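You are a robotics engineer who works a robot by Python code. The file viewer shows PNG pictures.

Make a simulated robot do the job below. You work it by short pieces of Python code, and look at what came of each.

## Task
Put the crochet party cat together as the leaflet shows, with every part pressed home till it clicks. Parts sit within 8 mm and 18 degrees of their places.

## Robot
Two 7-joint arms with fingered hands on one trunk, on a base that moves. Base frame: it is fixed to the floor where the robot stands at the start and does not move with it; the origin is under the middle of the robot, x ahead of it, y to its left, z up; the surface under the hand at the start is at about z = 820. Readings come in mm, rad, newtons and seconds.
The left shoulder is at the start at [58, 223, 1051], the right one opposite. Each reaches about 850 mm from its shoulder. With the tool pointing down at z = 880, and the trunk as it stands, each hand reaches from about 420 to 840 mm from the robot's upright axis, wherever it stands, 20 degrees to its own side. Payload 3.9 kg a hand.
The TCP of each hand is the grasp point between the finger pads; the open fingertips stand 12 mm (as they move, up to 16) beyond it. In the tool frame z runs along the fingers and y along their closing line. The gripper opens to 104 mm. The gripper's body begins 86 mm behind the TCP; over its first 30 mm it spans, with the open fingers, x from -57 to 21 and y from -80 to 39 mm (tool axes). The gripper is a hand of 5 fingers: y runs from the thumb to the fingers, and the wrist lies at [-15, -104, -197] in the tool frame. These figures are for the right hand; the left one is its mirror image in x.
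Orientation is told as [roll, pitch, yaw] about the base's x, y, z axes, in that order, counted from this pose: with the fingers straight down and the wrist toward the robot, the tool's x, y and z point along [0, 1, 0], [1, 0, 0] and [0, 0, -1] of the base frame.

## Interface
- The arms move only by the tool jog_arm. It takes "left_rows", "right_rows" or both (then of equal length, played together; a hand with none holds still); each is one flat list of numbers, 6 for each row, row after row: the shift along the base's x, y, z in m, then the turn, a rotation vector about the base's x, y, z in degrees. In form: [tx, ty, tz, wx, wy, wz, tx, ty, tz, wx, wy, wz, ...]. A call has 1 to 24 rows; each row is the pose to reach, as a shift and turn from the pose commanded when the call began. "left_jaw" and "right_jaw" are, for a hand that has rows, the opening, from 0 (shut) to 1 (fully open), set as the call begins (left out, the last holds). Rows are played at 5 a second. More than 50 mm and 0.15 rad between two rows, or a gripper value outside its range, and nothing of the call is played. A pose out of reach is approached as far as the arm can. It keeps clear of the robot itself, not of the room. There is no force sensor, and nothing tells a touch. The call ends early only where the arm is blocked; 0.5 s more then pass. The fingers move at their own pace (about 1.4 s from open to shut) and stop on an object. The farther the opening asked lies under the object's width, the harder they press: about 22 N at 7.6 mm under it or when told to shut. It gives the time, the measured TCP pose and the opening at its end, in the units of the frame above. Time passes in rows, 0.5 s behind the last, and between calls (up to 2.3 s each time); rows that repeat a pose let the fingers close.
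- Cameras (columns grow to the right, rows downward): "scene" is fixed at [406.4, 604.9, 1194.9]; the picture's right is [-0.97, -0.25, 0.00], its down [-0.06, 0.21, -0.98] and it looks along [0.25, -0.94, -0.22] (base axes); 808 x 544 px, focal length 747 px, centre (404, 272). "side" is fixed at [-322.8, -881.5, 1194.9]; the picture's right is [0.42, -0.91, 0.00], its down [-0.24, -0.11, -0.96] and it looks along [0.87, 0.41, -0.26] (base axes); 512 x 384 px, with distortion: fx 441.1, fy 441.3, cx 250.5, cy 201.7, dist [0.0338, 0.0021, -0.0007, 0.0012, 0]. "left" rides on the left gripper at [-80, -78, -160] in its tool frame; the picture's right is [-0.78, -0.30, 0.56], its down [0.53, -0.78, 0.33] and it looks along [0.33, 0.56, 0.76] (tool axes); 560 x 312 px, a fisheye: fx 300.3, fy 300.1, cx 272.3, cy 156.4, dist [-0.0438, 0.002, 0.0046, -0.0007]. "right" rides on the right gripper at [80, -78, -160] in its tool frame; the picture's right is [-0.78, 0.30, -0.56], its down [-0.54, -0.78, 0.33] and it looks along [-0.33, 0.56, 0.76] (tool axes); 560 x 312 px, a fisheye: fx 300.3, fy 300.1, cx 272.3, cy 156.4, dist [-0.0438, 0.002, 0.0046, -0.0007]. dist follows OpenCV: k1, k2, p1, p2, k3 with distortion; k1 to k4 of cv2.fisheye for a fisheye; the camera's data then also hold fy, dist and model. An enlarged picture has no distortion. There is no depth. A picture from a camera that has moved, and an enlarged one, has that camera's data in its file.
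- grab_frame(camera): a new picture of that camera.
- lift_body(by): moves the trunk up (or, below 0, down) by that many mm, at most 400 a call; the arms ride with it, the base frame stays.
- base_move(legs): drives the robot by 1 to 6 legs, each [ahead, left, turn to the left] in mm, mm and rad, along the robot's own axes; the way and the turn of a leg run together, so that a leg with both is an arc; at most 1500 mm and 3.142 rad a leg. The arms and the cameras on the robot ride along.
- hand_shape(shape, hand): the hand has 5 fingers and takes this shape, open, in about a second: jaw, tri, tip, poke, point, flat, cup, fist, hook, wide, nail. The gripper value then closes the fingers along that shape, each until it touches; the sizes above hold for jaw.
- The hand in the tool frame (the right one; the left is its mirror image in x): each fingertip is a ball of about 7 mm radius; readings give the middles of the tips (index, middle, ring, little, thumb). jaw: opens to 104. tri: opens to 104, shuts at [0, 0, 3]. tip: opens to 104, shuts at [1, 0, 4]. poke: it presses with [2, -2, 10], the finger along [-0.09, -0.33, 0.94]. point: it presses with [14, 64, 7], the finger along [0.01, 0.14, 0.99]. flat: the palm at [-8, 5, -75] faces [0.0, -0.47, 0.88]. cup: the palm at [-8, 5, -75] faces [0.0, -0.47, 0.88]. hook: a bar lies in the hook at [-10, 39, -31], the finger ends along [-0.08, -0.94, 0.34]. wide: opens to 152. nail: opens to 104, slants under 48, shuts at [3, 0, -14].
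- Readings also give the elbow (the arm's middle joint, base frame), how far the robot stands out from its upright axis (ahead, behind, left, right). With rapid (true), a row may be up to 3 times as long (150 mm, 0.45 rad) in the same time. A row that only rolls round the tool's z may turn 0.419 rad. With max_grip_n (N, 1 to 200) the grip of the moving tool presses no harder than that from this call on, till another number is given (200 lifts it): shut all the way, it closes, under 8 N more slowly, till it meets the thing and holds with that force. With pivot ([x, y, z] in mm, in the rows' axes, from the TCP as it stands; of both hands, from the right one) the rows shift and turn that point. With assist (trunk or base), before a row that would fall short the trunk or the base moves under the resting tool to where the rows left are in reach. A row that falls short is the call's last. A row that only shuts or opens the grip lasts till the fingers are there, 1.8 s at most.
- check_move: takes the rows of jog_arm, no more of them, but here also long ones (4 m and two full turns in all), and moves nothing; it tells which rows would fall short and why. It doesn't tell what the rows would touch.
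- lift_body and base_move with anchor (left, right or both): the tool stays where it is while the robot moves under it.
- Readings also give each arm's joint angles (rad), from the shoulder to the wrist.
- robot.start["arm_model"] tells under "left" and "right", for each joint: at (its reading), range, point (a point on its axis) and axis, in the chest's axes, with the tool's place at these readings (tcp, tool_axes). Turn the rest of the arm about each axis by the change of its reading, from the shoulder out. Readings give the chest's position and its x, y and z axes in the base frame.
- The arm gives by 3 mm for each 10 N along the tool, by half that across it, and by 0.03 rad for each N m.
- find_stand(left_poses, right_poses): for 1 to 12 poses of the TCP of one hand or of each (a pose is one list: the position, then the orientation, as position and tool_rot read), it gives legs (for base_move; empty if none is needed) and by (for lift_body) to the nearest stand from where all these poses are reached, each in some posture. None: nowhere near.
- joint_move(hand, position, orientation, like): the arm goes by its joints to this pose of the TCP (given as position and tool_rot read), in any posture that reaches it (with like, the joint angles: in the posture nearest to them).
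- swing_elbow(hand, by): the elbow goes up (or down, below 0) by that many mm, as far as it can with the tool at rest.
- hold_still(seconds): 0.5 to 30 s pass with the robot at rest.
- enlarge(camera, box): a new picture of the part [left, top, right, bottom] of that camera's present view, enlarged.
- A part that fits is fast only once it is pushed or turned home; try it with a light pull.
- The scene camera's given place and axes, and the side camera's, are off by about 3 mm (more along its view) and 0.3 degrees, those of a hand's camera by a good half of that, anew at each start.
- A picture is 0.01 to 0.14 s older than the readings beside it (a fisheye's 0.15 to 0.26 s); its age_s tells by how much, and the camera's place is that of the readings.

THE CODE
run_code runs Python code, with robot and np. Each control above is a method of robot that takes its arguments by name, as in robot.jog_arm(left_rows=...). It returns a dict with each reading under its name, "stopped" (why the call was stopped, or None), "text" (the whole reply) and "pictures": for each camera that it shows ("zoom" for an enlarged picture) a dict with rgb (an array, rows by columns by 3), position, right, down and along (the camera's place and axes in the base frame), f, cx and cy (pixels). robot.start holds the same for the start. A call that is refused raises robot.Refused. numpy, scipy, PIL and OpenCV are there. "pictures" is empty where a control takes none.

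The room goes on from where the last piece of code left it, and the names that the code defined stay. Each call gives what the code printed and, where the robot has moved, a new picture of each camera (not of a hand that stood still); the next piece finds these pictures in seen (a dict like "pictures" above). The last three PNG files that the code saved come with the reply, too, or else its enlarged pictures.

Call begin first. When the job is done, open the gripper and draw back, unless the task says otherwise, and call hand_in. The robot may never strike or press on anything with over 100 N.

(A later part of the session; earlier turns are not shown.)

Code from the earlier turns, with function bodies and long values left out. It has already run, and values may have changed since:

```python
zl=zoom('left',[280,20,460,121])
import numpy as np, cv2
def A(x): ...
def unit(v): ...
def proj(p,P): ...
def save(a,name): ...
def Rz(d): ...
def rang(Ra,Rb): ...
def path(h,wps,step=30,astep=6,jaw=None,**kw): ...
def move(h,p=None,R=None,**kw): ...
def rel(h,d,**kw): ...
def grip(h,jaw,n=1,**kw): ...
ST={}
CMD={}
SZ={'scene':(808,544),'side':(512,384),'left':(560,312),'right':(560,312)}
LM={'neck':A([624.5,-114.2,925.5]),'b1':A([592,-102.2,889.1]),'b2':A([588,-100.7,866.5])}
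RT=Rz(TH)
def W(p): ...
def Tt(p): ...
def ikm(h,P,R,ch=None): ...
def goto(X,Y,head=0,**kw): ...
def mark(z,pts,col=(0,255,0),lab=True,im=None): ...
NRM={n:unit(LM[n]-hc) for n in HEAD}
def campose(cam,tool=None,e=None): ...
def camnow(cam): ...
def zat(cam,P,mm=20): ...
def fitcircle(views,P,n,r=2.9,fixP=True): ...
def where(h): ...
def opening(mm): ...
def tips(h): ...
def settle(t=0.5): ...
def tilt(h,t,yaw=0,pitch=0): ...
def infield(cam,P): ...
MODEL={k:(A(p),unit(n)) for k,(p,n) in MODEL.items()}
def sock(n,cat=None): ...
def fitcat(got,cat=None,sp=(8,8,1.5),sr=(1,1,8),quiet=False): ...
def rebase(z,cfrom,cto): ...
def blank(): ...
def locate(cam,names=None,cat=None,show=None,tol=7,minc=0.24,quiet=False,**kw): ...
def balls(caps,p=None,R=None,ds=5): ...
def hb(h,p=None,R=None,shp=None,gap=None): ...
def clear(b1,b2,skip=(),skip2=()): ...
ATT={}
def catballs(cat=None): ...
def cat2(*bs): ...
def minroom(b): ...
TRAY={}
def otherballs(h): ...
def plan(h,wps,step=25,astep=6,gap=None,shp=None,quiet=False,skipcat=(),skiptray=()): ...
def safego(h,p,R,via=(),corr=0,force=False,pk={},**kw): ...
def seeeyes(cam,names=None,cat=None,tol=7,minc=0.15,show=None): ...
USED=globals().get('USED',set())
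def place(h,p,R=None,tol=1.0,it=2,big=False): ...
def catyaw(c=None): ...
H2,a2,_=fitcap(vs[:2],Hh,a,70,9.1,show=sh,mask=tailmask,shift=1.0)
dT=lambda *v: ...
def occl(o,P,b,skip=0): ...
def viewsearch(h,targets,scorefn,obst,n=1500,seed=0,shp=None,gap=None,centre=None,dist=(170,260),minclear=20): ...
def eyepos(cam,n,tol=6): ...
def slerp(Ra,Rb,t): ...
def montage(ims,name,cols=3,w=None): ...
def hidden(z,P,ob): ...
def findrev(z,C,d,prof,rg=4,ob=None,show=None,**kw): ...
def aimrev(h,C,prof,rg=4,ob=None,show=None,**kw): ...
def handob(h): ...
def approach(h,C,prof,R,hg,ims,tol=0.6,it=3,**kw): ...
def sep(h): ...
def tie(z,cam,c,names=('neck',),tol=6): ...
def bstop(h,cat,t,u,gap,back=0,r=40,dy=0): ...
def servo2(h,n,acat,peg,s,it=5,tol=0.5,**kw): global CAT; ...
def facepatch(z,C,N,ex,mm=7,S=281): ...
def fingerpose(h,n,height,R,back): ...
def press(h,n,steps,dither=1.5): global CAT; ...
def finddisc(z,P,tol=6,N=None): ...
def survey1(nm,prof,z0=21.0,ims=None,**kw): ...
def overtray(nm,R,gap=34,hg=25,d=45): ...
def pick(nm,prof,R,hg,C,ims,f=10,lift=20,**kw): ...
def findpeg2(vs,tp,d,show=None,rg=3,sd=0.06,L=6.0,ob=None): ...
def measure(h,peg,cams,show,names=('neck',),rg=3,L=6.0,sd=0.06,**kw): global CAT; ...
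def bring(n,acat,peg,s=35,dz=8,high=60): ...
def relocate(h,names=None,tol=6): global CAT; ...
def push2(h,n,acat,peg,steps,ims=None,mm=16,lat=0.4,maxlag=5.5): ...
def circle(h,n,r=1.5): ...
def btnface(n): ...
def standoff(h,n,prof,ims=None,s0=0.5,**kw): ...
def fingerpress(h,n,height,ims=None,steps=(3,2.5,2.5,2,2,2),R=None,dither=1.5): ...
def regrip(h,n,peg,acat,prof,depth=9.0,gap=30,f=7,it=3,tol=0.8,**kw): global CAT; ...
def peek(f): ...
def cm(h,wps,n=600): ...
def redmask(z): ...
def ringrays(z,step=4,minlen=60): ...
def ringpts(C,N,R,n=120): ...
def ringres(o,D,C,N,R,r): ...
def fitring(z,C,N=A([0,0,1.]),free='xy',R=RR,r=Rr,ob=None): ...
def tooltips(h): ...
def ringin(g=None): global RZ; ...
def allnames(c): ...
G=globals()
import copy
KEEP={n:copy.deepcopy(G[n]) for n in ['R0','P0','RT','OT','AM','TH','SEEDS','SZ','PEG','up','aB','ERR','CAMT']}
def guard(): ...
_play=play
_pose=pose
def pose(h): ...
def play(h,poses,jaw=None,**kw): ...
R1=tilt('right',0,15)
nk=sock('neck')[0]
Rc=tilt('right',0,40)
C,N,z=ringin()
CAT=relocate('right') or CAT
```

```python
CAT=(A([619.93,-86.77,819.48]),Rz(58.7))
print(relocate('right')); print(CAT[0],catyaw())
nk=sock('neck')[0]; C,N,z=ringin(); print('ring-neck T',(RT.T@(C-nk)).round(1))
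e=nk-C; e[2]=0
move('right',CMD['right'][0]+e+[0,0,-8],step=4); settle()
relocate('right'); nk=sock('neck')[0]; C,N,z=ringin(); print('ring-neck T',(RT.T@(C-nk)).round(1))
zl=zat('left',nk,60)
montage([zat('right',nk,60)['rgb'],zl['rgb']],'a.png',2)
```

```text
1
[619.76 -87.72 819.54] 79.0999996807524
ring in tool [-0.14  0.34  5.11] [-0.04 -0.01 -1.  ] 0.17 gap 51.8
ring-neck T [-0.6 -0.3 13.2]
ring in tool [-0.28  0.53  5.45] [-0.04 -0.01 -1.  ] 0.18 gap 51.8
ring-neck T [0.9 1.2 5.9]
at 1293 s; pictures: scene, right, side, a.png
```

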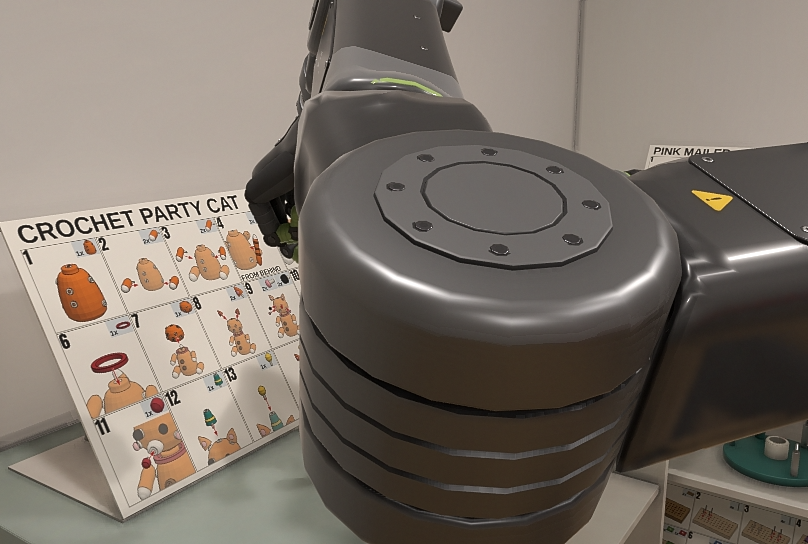

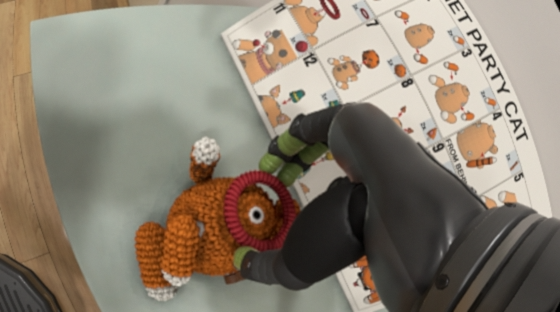

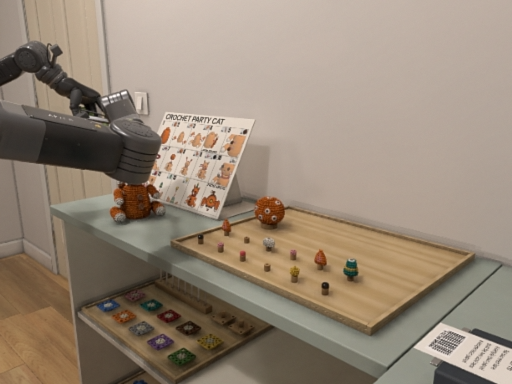

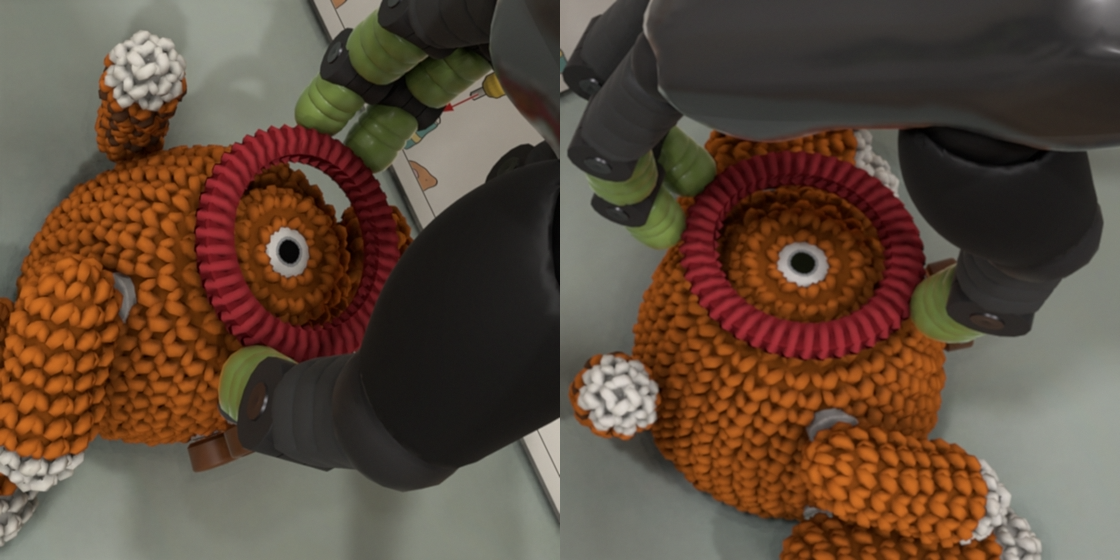

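```python
for dz in [6,4,2.5,2,2,2]:
    e=(nk-C)*0.7; e[2]=0
    move('right',CMD['right'][0]+e+[0,0,-dz],step=3); settle()
    prev=(C-nk)[2]
    relocate('right'); nk=sock('neck')[0]; C,N,z=ringin(); print('ring-neck T',(RT.T@(C-nk)).round(1),'lag',(pose('right')[0]-CMD['right'][0]).round(1))
    if prev-(C-nk)[2]<dz*0.35 and (C-nk)[2]<-6: break
zl=zat('left',nk,60)
montage([zat('right',nk,60)['rgb'],zl['rgb']],'a.png',2)
```

```text
ring in tool [-0.46  0.77  5.87] [-0.04 -0.01 -1.  ] 0.21 gap 51.8
ring-neck T [ 0.4  0.6 -0.2] lag [-1.  -0.2  0.7]
ring in tool [-0.44  0.66  5.59] [-0.03 -0.02 -1.  ] 0.26 gap 51.8
ring-neck T [ 0.7 -0.1 -5. ] lag [-0.2 -0.6 -0.3]
ring in tool [-0.24  0.44  4.96] [ 0.   -0.01 -1.  ] 0.27 gap 51.8
ring-neck T [ 0.1 -0.  -7.4] lag [-0.5 -0.2 -1. ]
ring in tool [-0.02  0.43  4.33] [ 0.01  0.   -1.  ] 0.27 gap 51.8
ring-neck T [-1.  -0.1 -6.5] lag [-0.5 -1.3  1.6]
at 1298 s; pictures: scene, right, side, a.png
```

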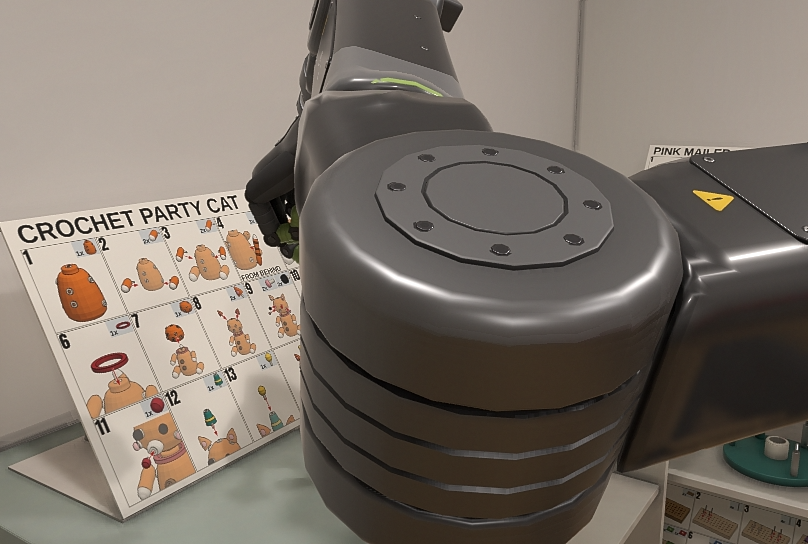

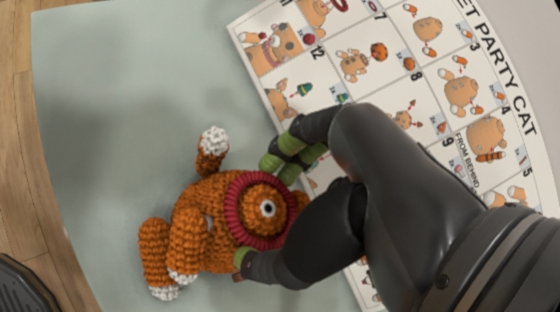

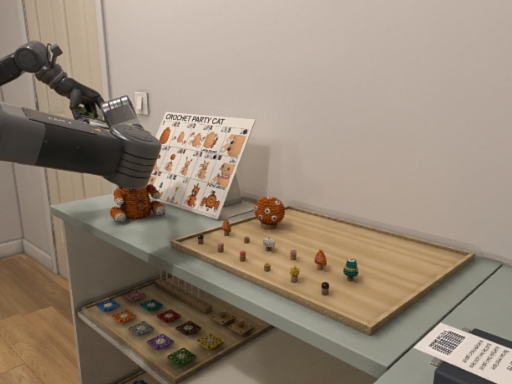

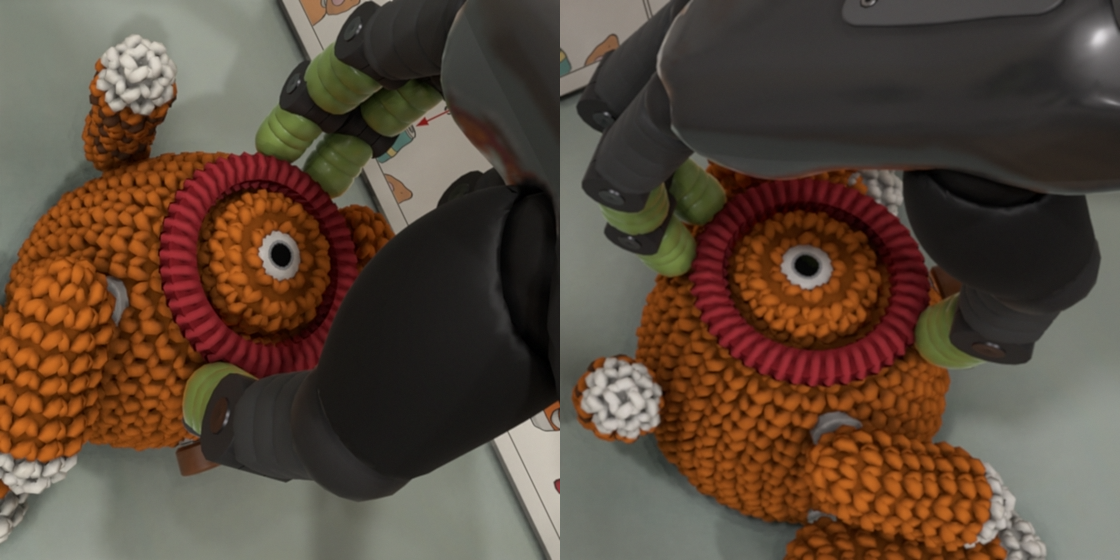

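```python
move('right',CMD['right'][0]+[0,0,0.8],step=2)
grip('right',opening(64),n=4); settle()
rel('right',[0,0,45],step=8); settle()
relocate('right'); nk=sock('neck')[0]
zr=zat('right',nk,60); zl=zat('left',nk,60)
for z in (zr,zl):
    C,N,e=fitring(z,nk-[0,0,7],free='all'); print((RT.T@(C-nk)).round(1),(RT.T@N).round(3),e)
montage([zr['rgb'],zl['rgb']],'a.png',2)
```

```text
[-1.  -0.6 -6. ] [-0.01  0.01  1.  ] 0.19822533378882667
[ 0.  -0.3 -7. ] [-0.59  0.48  0.65] 0.22608339522567267
at 1303 s; pictures: scene, right, side, a.png
```

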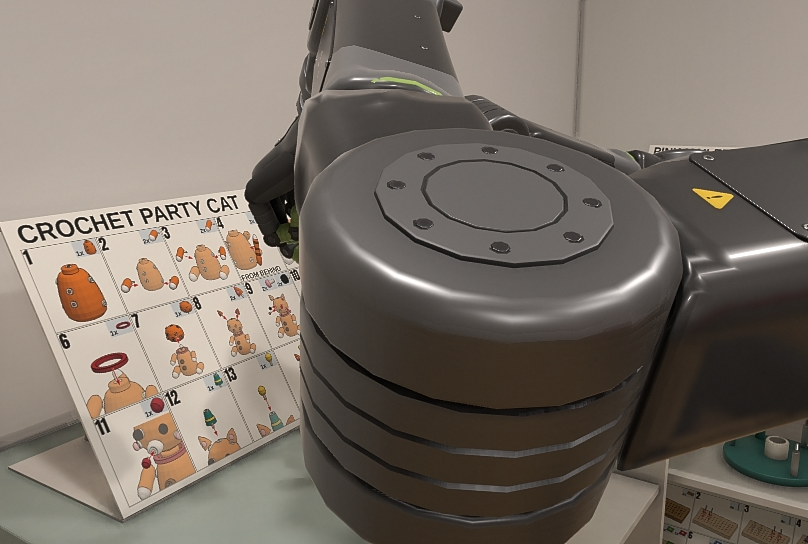

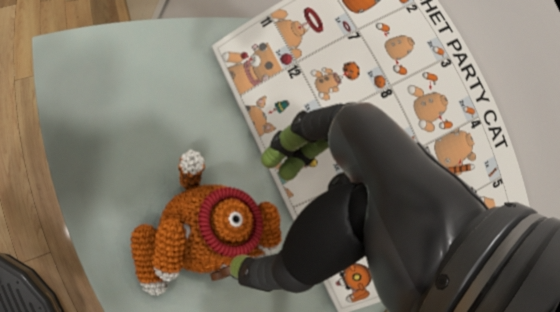

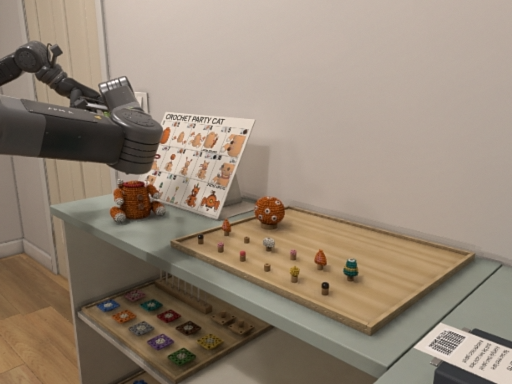

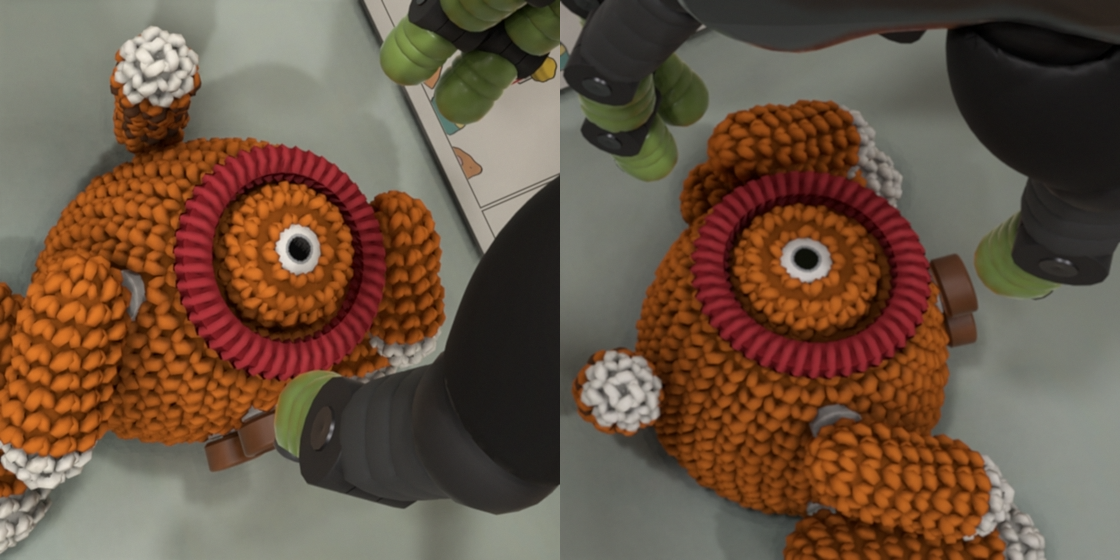

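```python
print({k:Tt(v).round(2) for k,v in LM.items()})
print({k:(RT.T@v).round(2) for k,v in NRM.items()})
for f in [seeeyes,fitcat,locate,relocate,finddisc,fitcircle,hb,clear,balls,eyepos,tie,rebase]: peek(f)
```

```text
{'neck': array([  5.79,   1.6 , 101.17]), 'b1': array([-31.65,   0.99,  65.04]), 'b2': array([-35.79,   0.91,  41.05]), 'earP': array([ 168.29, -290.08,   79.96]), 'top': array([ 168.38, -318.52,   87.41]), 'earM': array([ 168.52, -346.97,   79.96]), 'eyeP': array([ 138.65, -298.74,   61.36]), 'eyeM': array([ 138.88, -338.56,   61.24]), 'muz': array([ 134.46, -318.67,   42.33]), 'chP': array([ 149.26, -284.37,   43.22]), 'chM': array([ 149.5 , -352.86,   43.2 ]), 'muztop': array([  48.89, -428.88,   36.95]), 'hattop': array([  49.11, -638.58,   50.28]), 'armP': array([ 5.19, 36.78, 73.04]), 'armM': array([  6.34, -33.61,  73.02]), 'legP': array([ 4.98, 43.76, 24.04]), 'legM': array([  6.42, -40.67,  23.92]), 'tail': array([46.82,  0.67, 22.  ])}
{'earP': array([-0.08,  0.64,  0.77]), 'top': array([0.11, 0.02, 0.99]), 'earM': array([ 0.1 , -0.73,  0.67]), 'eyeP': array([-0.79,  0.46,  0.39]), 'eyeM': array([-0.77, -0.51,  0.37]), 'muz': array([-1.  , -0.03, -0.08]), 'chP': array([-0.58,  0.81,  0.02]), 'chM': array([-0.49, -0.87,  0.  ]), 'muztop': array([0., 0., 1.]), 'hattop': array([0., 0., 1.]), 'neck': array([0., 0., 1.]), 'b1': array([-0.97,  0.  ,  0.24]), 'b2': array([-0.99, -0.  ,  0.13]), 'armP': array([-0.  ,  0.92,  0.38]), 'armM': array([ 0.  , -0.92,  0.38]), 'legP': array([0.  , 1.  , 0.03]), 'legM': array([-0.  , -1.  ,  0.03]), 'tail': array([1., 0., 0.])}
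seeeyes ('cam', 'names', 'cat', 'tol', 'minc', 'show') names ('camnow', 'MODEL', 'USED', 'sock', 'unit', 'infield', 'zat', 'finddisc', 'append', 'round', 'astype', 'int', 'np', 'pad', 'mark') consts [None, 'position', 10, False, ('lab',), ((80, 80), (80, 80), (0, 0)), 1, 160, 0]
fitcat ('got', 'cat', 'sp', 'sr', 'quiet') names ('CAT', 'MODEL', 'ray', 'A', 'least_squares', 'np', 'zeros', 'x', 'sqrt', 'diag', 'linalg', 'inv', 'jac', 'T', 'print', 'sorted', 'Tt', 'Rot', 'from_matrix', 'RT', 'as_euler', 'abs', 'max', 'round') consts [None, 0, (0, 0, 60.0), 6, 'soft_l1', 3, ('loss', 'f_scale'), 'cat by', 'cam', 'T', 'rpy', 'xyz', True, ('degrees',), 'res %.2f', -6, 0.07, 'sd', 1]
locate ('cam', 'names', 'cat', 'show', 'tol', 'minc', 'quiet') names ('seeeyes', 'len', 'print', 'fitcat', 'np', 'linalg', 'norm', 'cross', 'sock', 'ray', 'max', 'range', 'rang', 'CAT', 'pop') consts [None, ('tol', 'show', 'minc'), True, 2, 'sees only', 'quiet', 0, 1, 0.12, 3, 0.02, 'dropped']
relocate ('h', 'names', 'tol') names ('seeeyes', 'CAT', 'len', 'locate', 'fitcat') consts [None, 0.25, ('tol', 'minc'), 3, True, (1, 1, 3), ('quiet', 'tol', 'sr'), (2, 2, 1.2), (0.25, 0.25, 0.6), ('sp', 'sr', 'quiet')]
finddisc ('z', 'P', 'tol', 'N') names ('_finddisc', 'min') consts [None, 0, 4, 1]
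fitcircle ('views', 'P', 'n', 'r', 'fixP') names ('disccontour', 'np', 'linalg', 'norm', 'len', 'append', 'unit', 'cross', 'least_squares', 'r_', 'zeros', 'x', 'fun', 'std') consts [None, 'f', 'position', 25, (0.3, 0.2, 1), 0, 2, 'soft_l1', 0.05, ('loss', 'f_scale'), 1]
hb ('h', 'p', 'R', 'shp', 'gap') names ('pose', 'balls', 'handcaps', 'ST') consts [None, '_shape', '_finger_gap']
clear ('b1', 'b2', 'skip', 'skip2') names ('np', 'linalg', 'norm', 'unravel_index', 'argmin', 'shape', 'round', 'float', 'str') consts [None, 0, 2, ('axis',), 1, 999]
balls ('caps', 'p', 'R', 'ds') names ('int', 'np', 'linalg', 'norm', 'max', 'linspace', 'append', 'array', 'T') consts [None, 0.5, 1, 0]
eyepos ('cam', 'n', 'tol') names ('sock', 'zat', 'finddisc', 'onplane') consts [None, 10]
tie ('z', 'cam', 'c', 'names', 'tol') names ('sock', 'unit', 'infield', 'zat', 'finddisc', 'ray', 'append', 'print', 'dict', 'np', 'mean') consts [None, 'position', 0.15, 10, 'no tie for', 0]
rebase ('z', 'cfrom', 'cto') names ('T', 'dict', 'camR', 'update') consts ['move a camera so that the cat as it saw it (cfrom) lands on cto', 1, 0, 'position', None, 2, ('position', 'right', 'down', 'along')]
at 1303 s; pictures: none, as the robot has not moved
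```

```python
HZ=101.17+0.3-21.0
def en(x,y,z,c=54.4): return unit(A([x/34**2,y/41**2,(z-c)/33**2]))
HN=['top','earP','earM','eyeP','eyeM','muz','chP','chM']
for n,(x,y,z) in dict(top=(0,0,87.41),earP=(0,28.45,79.96),earM=(0,-28.45,79.96),eyeP=(-29.63,19.91,61.3),eyeM=(-29.63,-19.91,61.3),muz=(-33.94,0,42.33),chP=(-19.02,34.25,43.21),chM=(-19.02,-34.25,43.21)).items():
    MODEL[n]=(A([x,y,z+HZ]),en(x,y,z)); USED.add(n)
HEAD=(W([168.4,-318.5,-HZ]),RT@Rz(0.2))
HC=A([0,0,54.4+HZ])
print([(n,np.linalg.norm(sock(n,HEAD)[0]-LM[n]).round(2)) for n in HN])
def headballs(H):
    pts=[]
    for th in np.linspace(0.15,np.pi-0.15,14):
        for ph in np.linspace(0,2*np.pi,28,endpoint=False):
            pts.append(HC+A([29.5*np.sin(th)*np.cos(ph),36.5*np.sin(th)*np.sin(ph),28.5*np.cos(th)]))
    P=H[0]+A(pts)@H[1].T
    return P,np.full(len(P),5.0),np.array(['head']*len(P))
b=catballs(); print([type(x) for x in b],[np.shape(x) for x in b])
Ch=HEAD[0]+HEAD[1]@HC
for t,yaw in [(0,0),(15,0),(25,0)]:
    R=tilt('right',t,yaw); P=Ch-R@[0,0,3.5]
    o=ikm('right',P,R); print(t,yaw,'err %.1f marg %.2f'%(o['err'],o['marg']),o['q'].round(2), clear(hb('right',P,R,'tri',90),headballs(HEAD),skip=('f0t','f1t','tht')), clear(hb('right',P,R,'tri',68),headballs(HEAD),skip=('f0t','f1t','tht')))
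    R2=Rz(79)@R; P2=CAT[0]+CAT[1]@HC-R2@[0,0,3.5]
    o=ikm('right',P2,R2); print('   place err %.1f marg %.2f'%(o['err'],o['marg']),o['q'].round(2),Tt(o['elbow']).round(), clear(hb('right',P2,R2,'tri',85),catballs()), minroom(hb('right',P2,R2,'tri',85)))
print(set(hb('right')[2]))
```

```text
[('top', np.float64(0.03)), ('earP', np.float64(0.03)), ('earM', np.float64(0.03)), ('eyeP', np.float64(0.09)), ('eyeM', np.float64(0.08)), ('muz', np.float64(0.05)), ('chP', np.float64(0.05)), ('chM', np.float64(0.05))]
[<class 'numpy.ndarray'>, <class 'numpy.ndarray'>, <class 'numpy.ndarray'>] [(505, 3), (505,), (505,)]
0 0 err 0.0 marg 0.73 [ 1.27  0.37 -0.91  0.76  0.79 -1.04  0.3 ] (1.2, 'f2', 'head') (1.2, 'f2', 'head')
   place err 0.0 marg 0.53 [ 1.39  0.13 -1.14  1.16  1.46 -1.24 -0.45] [-209. -312.  266.] (26.6, 'f0t', 'tail') 126.5
15 0 err 0.0 marg 0.65 [ 1.23  0.4  -0.75  0.68  1.   -0.99  0.15] (-0.7, 'f2', 'head') (-0.7, 'f2', 'head')
   place err 0.0 marg 0.41 [ 1.39  0.01 -1.02  0.83  1.6  -1.4  -0.57] [-208. -274.  269.] (28.7, 'f0t', 'tail') 124.3
25 0 err 0.0 marg 0.55 [ 1.21  0.38 -0.57  0.58  1.1  -0.99  0.02] (-1.9, 'f2', 'head') (-1.9, 'f2', 'head')
   place err 0.0 marg 0.27 [ 1.43 -0.13 -0.86  0.49  1.57 -1.54 -0.69] [-211. -232.  283.] (30.2, 'f0t', 'tail') 122.9
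{np.str_('f0'), np.str_('f1t'), np.str_('f2'), np.str_('cam'), np.str_('f3'), np.str_('tht'), np.str_('f1'), np.str_('th'), np.str_('palm'), np.str_('wrist'), np.str_('f0t')}
at 1303 s; pictures: none, as the robot has not moved
```

```python
ATT['collar']=[(A([23.7*np.cos(a),23.7*np.sin(a),94.5]),A([23.7*np.cos(a+0.4),23.7*np.sin(a+0.4),94.5]),4.2,'collar') for a in np.arange(0,6.28,0.4)]
for t in [-6,-12]:
    R=tilt('right',t,0); P=Ch-R@[0,0,3.5]; print(t,clear(hb('right',P,R,'tri',90),headballs(HEAD),skip=('f0t','f1t','tht')), ikm('right',P,R)['marg'])
Rk=tilt('right',-6,0); Pk=Ch-Rk@[0,0,3.5]+[0,0,0.5]
grip('right',opening(88),n=1)
rel('right',[0,0,30])
safego('right',Pk+[0,0,55],Rk,via=[(W([20,-150,175]),tilt('right',0,20)),(Pk+[0,0,90],Rk)],step=25,pk=dict(skiptray=('head',)))
def lochead(cam,H,names=HN,show=None,sp=(6,6,6),sr=(3,3,4),tol=6):
    got=seeeyes(cam,names,cat=H,tol=tol,minc=0.2,show=show)
    return fitcat(got,cat=H,sp=sp,sr=sr),got
ims=[]
H2,got=lochead('right',HEAD,show=ims,sp=(5,5,1.5),sr=(1,1,4))
print(type(H2),Tt(H2[0]+H2[1]@HC))
montage(ims,'b.png',6)
save(zat('right',Ch+[0,0,20],70)['rgb'],'a.png')
```

```text
-6 (1.9, 'f2', 'head') 0.7381229246595203
-12 (2.2, 'f2', 'head') 0.7280975850398451
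right plan: err 0.0 margin 0.64 q6 -1.15 {} elbow [-225. -397.  273.]
Traceback (most recent call last):
  File "code242", line 12, in <module>
    H2,got=lochead('right',HEAD,show=ims,sp=(5,5,1.5),sr=(1,1,4))
           ~~~~~~~^^^^^^^^^^^^^^^^^^^^^^^^^^^^^^^^^^^^^^^^^^^^^^^
  File "code242", line 10, in lochead
    return fitcat(got,cat=H,sp=sp,sr=sr),got
           ~~~~~~^^^^^^^^^^^^^^^^^^^^^^^
ValueError: need at least one array to concatenate
at 1310 s; pictures: scene, right, side
```

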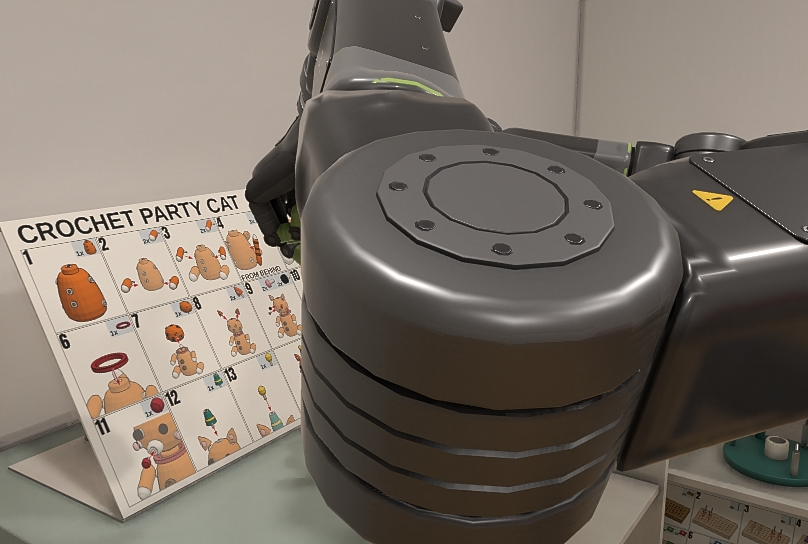

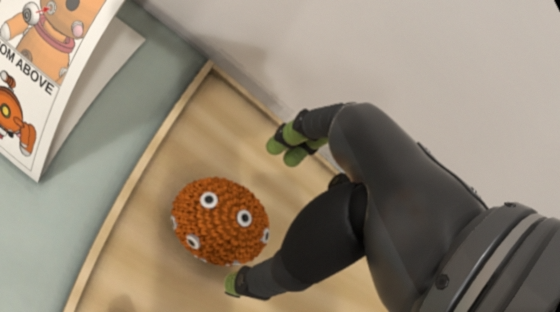

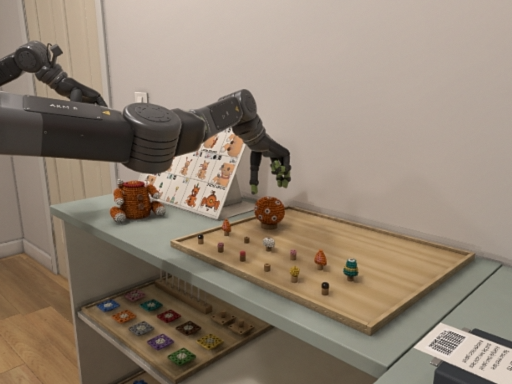

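```python
for n in HN: USED.discard(n)
ims=[]
H2,got=lochead('right',HEAD,show=ims,sp=(5,5,1.5),sr=(1,1,4))
print(type(H2),Tt(H2[0]+H2[1]@HC))
montage(ims,'b.png',6)
save(zat('right',Ch+[0,0,20],70)['rgb'],'a.png')
print(type(got),[type(g) for g in got[0]] if isinstance(got,list) else got.keys())
```

```text
cat by ['right'] ['top', 'earP', 'earM', 'eyeP'] T [ 168.01 -318.74  -81.43] rpy [0.14 0.32 0.26] res 0.02 sd [0.5 0.5 0.3 0.2 0.3 0.1]
<class 'tuple'> [ 168.75 -319.08   53.44]
<class 'list'> [<class 'str'>, <class 'dict'>, <class 'numpy.ndarray'>]
at 1310 s; pictures: b.png, a.png
```

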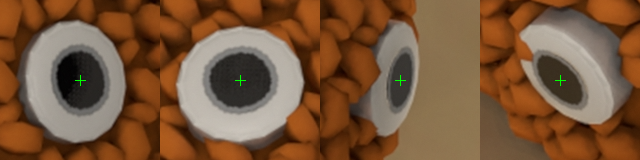

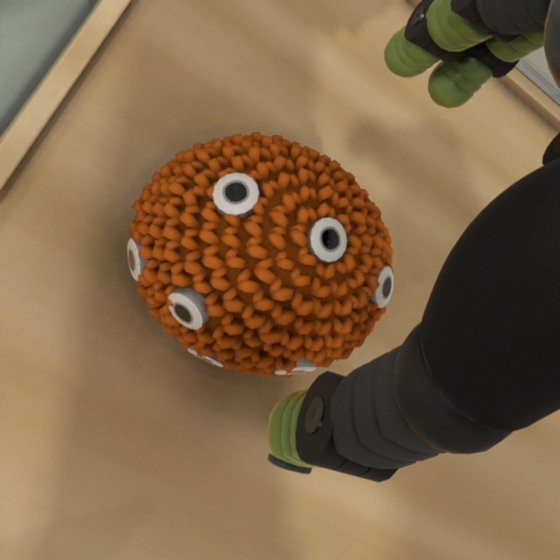

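```python
Ch=H2[0]+H2[1]@HC; Pk=Ch-Rk@[0,0,3.5]+[0,0,0.5]
place('right',Pk+[0,0,30],Rk)
move('right',CMD['right'][0]+[0,0,-28],step=7); settle()
H2,got=lochead('right',H2,sp=(3,3,1.5),sr=(1,1,2))
Ch=H2[0]+H2[1]@HC; Pk=Ch-Rk@[0,0,3.5]+[0,0,0.5]
e=Pk-pose('right')[0]; print(RT.T@e)
move('right',CMD['right'][0]+e,step=3); settle()
H2,got=lochead('right',H2,sp=(3,3,1.5),sr=(1,1,2))
Ch=H2[0]+H2[1]@HC
print((tips('right')-Ch)@H2[1])
montage([zat('right',Ch,70)['rgb'],zat('side',Ch,80)['rgb']],'a.png',2)
```

```text
cat by ['right'] ['top', 'earP', 'eyeP'] T [ 168.16 -317.78  -79.7 ] rpy [0.24 0.15 0.24] res 0.02 sd [1.  0.9 0.3 0.5 0.6 0.5]
[ 0.87  1.4  -0.25]
cat by ['right'] ['top', 'earP', 'eyeP'] T [ 168.26 -318.    -80.22] rpy [0.39 0.1  0.39] res 0.00 sd [1.  0.9 0.3 0.5 0.6 0.5]
[[ 51.15   6.78   0.42]
 [ 51.74  -9.55   2.02]
 [ -6.68 -20.17  62.44]
 [ -8.61 -30.54  71.23]
 [-50.76  -1.26   1.58]]
at 1316 s; pictures: scene, right, side, a.png
```

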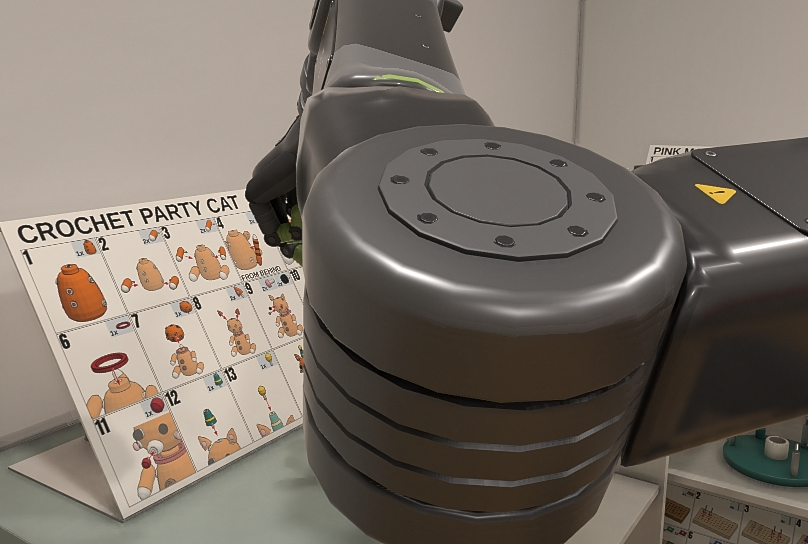

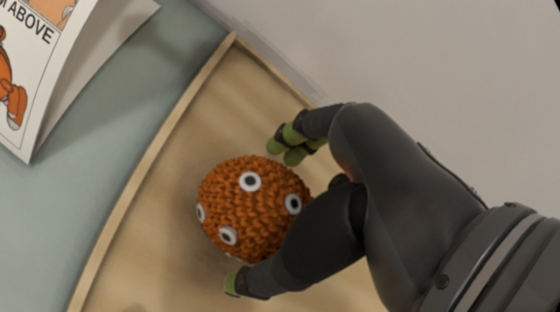

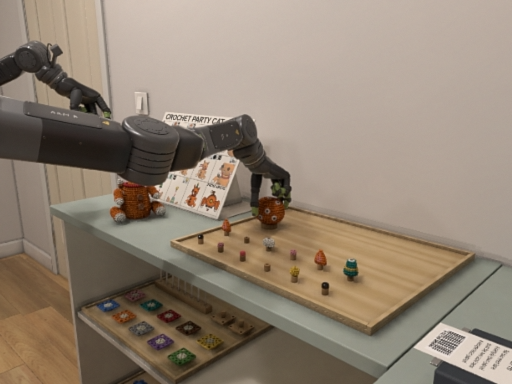

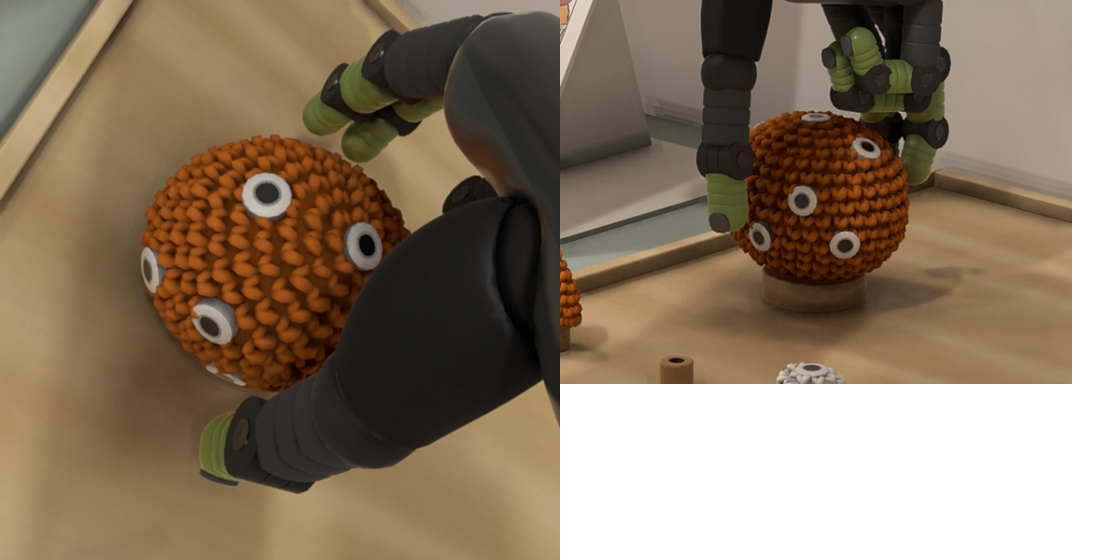

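```python
move('right',CMD['right'][0]+dT(0,1.2,-1.2),step=3)
grip('right',opening(72),n=2,max_grip_n=4)
grip('right',0,n=5,max_grip_n=4); settle()
grip('right',0,n=3,max_grip_n=12); settle()
H2,got=lochead('right',H2,sp=(3,3,1.5),sr=(2,2,3))
Ch=H2[0]+H2[1]@HC
print((tips('right')-Ch)@H2[1], ST['right_finger_gap'])
def hin(H):
    p,R=pose('right'); return (R.T@(H[0]-p),R.T@H[1])
def hout(Hh):
    p,R=pose('right'); return (p+R@Hh[0],R@Hh[1])
HH=hin(H2)
move('right',CMD['right'][0]+[0,0,8],step=3); settle()
move('right',CMD['right'][0]+[0,0,22],step=5); settle()
H3,got=lochead('right',hout(HH),sp=(3,3,3),sr=(2,2,3)); HH2=hin(H3)
print('slip',(HH2[0]+HH2[1]@HC-HH[0]-HH[1]@HC).round(2),rang(HH2[1],HH[1]))
Ch=H3[0]+H3[1]@HC
montage([zat('right',Ch,70)['rgb'],zat('side',Ch-[0,0,20],60)['rgb']],'a.png',2)
```

```text
cat by ['right'] ['top', 'earP', 'eyeP'] T [ 168.15 -317.83  -80.47] rpy [0.31 0.07 0.32] res 0.00 sd [1.2 1.  0.3 0.5 0.6 0.5]
[[ 38.25   8.85  -0.79]
 [ 39.34  -9.59   0.91]
 [ -2.81 -17.54  71.26]
 [ -4.73 -28.63  77.3 ]
 [-38.85   0.79   0.14]] 63.2
cat by ['right'] ['top', 'earP', 'eyeP'] T [ 166.28 -318.56  -50.94] rpy [-0.37  0.21  1.13] res 0.01 sd [1.2 1.  0.3 0.5 0.6 0.5]
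slip [-0.18  0.42  0.29] 1.0613276355081984
at 1325 s; pictures: scene, right, side, a.png
```

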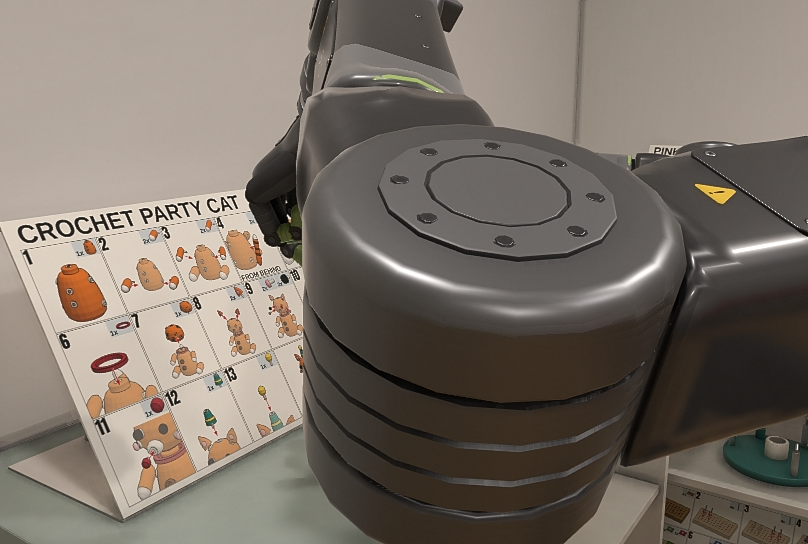

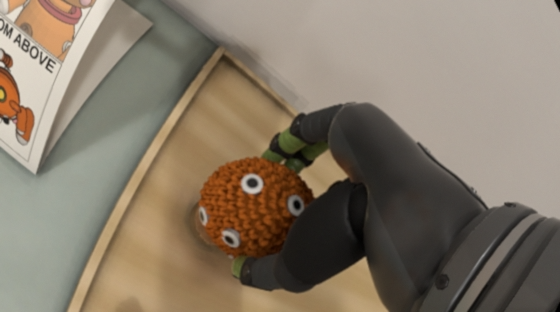

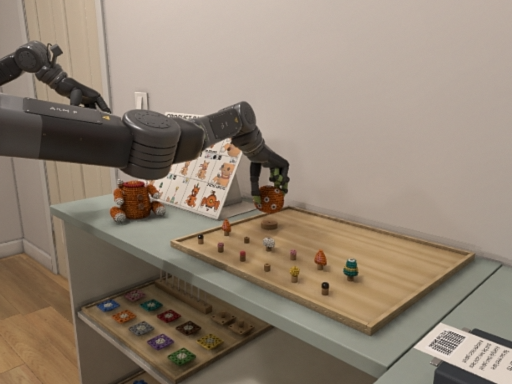

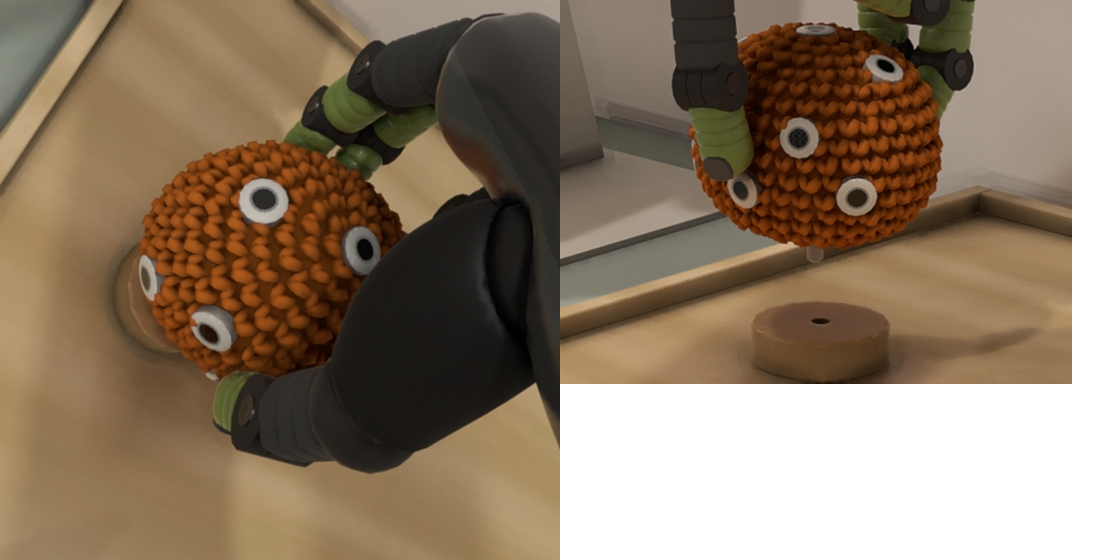

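```python
HH=HH2
Hs,got=lochead('side',H3,names=['earM','eyeM','chM','muz'],sp=(3,3,3),sr=(.3,.3,.5))
tipg=Hs[0]+Hs[1]@[0,0,101.47-9]
z=zat('side',tipg,12)
im=mark(z,[proj(z,Hs[0]+Hs[1]@[0,0,101.47-k]) for k in (0,3,6,9,12)])
save(im,'a.png')
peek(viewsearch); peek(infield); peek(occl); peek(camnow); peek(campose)
print(SZ)
```

```text
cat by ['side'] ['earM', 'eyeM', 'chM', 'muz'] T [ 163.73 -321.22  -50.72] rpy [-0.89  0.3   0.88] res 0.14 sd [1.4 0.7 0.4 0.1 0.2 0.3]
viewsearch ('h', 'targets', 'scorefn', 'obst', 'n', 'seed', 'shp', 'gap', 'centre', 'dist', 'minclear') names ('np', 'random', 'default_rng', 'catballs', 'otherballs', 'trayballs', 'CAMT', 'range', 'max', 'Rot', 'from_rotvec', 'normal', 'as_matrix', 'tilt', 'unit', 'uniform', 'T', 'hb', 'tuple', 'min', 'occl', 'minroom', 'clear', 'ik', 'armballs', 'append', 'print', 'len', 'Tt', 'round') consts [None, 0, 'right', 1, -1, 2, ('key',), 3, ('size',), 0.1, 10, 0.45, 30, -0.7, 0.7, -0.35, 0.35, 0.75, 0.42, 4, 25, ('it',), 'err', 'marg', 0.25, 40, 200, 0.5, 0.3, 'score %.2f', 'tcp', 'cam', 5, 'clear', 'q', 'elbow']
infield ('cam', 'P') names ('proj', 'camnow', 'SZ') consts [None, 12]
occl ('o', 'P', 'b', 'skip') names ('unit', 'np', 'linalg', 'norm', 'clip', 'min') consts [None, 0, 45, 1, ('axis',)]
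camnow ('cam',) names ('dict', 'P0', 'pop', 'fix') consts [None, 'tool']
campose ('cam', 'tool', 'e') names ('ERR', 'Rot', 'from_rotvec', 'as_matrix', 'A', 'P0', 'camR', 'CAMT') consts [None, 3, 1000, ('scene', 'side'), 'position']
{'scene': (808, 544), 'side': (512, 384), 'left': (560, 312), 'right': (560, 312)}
at 1325 s; pictures: a.png
```

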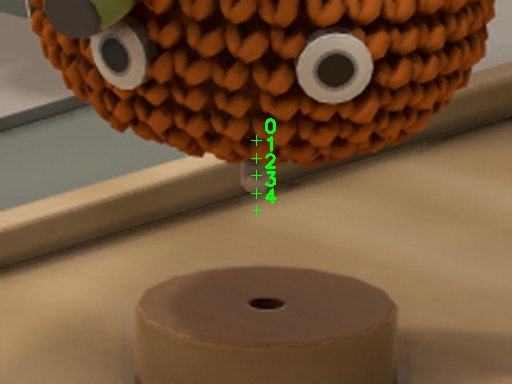

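```python
TRAY.pop('head',None)
def headgoal(dz,cat=None):
    cat=cat or CAT
    Rt=cat[1]@HH[1].T; return cat[0]+cat[1]@[0,0,dz]-Rt@HH[0],Rt
P,Rt=headgoal(32)
pc,Rc=pose('right')
safego('right',P,Rt,via=[(pc+dT(-40,0,80),Rc),(W([10,-250,200]),slerp(Rc,Rt,0.3)),(W([-15,-80,200]),slerp(Rc,Rt,0.8))],step=20)
where('right')
H3,got=lochead('right',hout(HH),sp=(3,3,3),sr=(2,2,3)); HH2=hin(H3)
print('slip',(HH2[0]+HH2[1]@HC-HH[0]-HH[1]@HC).round(2),rang(HH2[1],HH[1]))
nk=sock('neck')[0]
def azel(o,P):
    d=RT.T@(o-P); return np.degrees(np.arctan2(d[1],d[0]))%360, np.degrees(np.arcsin(d[2]/np.linalg.norm(d))), np.linalg.norm(d)
def scn(o):
    az,el,d=azel(o,nk); return -abs(az-205)/30-abs(el-17)/4-d/300
res_=viewsearch('left',[nk+[0,0,3]],scn,cat2(otherballs('left')),n=3000)
print(type(res_))
```

```text
right plan: err 0.0 margin 0.56 q6 -1.16 {} elbow [-206. -322.  288.]
right T [-15.9  22.7 168.4] gap 61.8 cmd err [ 0.3  0.4 -1.7] 0.4 elbow [-205. -323.  275.] q [1.436, 0.141, -1.136, 1.265, 1.368, -1.244, -0.347]
cat by ['right'] ['top', 'earP', 'eyeP'] T [-16.94  23.19  29.06] rpy [ 0.76 -0.46 79.34] res 0.02 sd [0.9 1.2 0.4 0.6 0.5 0.5]
slip [0.17 0.26 0.6 ] 1.227636376565524
1066 score -0.17 tcp [-19. 133.  73.] cam [-114.  -26.  134.] clear 24.6 q [ 0.42  0.28 -0.73  1.88 -0.94 -1.48  1.27] elbow [-408.  232.   38.]
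<class 'tuple'>
at 1333 s; pictures: scene, right, side, 3415_zoom.png, 3416_zoom.png, 3417_zoom.png
```

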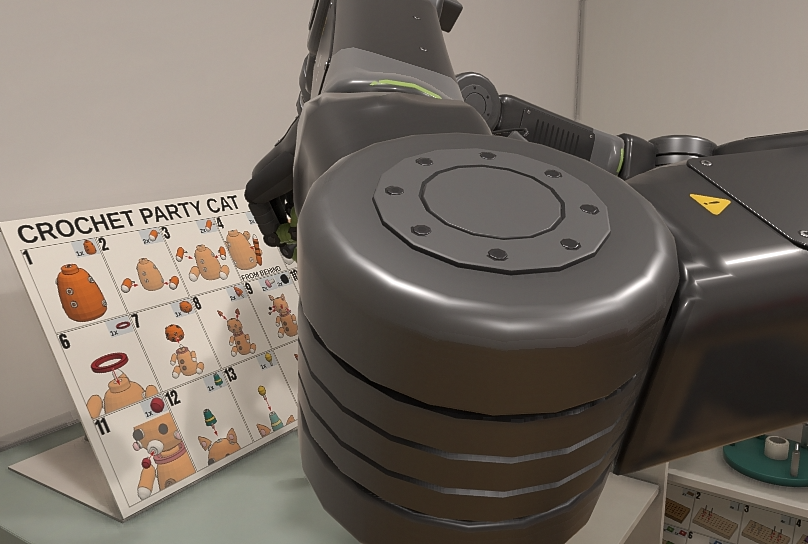

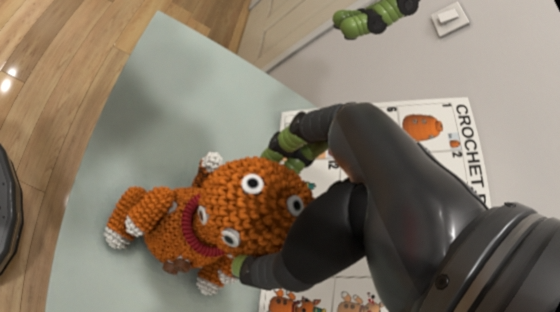

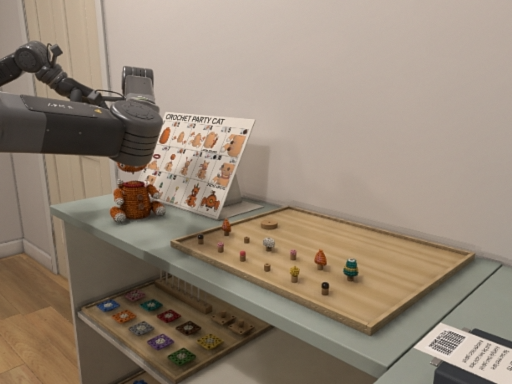

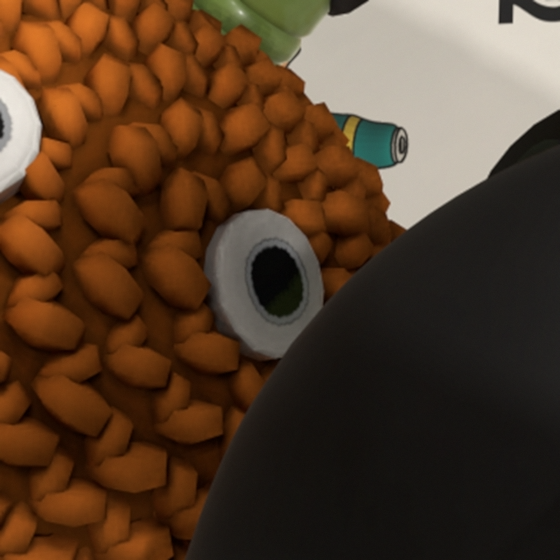

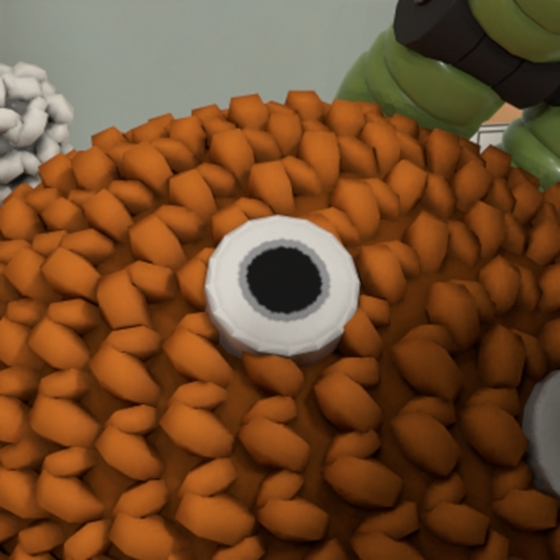

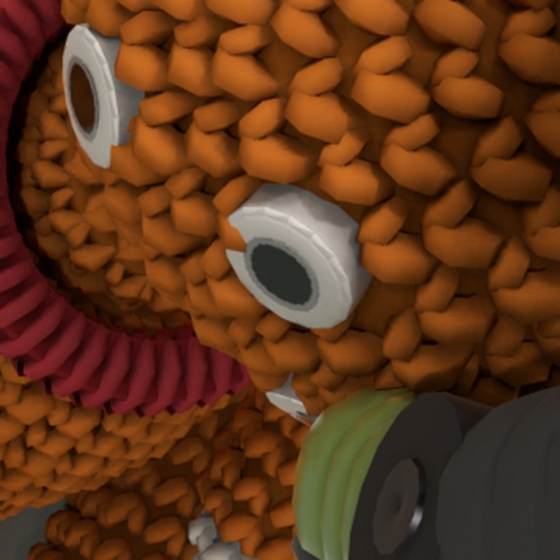

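```python
print([np.shape(x) for x in res_])
pv,Rv=[x for x in res_ if np.shape(x)==(3,)][0],[x for x in res_ if np.shape(x)==(3,3)][0]
print(Tt(pv),(RT.T@Rv).round(2), 'wrist',Tt(pv+Rv@[15,-104,-197]))
pl,Rl=pose('left')
via=[(W([-70,190,200]),slerp(Rl,Rv,0.5)),(pv+dT(-30,30,50),Rv)]
plan('left',via+[(pv,Rv)])
r=cm('left',via+[(pv,Rv)],300); blank()
```

```text
[(3,), (3, 3)]
[-18.86 133.29  73.22] [[-0.57  0.52  0.63]
 [ 0.81  0.45  0.37]
 [-0.09  0.72 -0.68]] wrist [-205.86   26.15  131.54]
left plan: err 0.0 margin 0.18 q6 -1.29 {'cat': (24.6, 'th', 'tail'), 'hand': (37.9, 'palm', 'f0')} elbow [-442.  178.   17.]
every row is in reach
left fingertips at the last pose, as now bent (base frame): [[680.0, 18.0, 914.0], [675.0, 35.0, 912.0], [604.0, 34.0, 924.0], [595.0, 44.0, 927.0], [636.0, 12.0, 868.0]]
at 1333 s; pictures: scene, side, z.png
```

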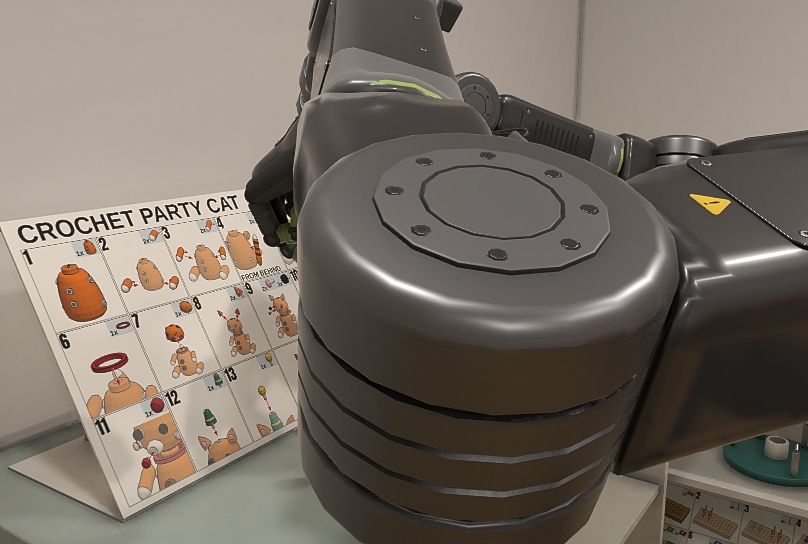

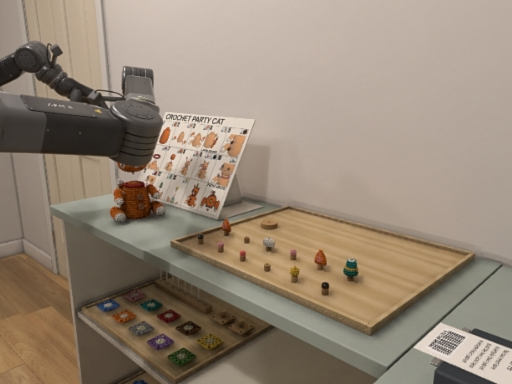

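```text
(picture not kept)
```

```python
pv2=pv+dT(-15,0,0)
safego('left',pv2,Rv,via=via,step=25,astep=8)
where('left')
nk=sock('neck')[0]
ims=[zat(c,nk+[0,0,15],40)['rgb'] for c in ['left','scene','side']]
montage(ims,'a.png',3)
```

```text
left plan: err 0.0 margin 0.18 q6 -1.29 {'cat': (37.2, 'th', 'tail')} elbow [-455.  178.   13.]
left T [-35.5 134.8  72.1] gap 48.4 cmd err [-1.6  1.5 -1.1] 0.4 elbow [-305.  314.  176.] q [1.035, 0.585, -1.552, 1.937, -0.405, -1.951, 1.824]
at 1336 s; pictures: scene, left, side, a.png
```

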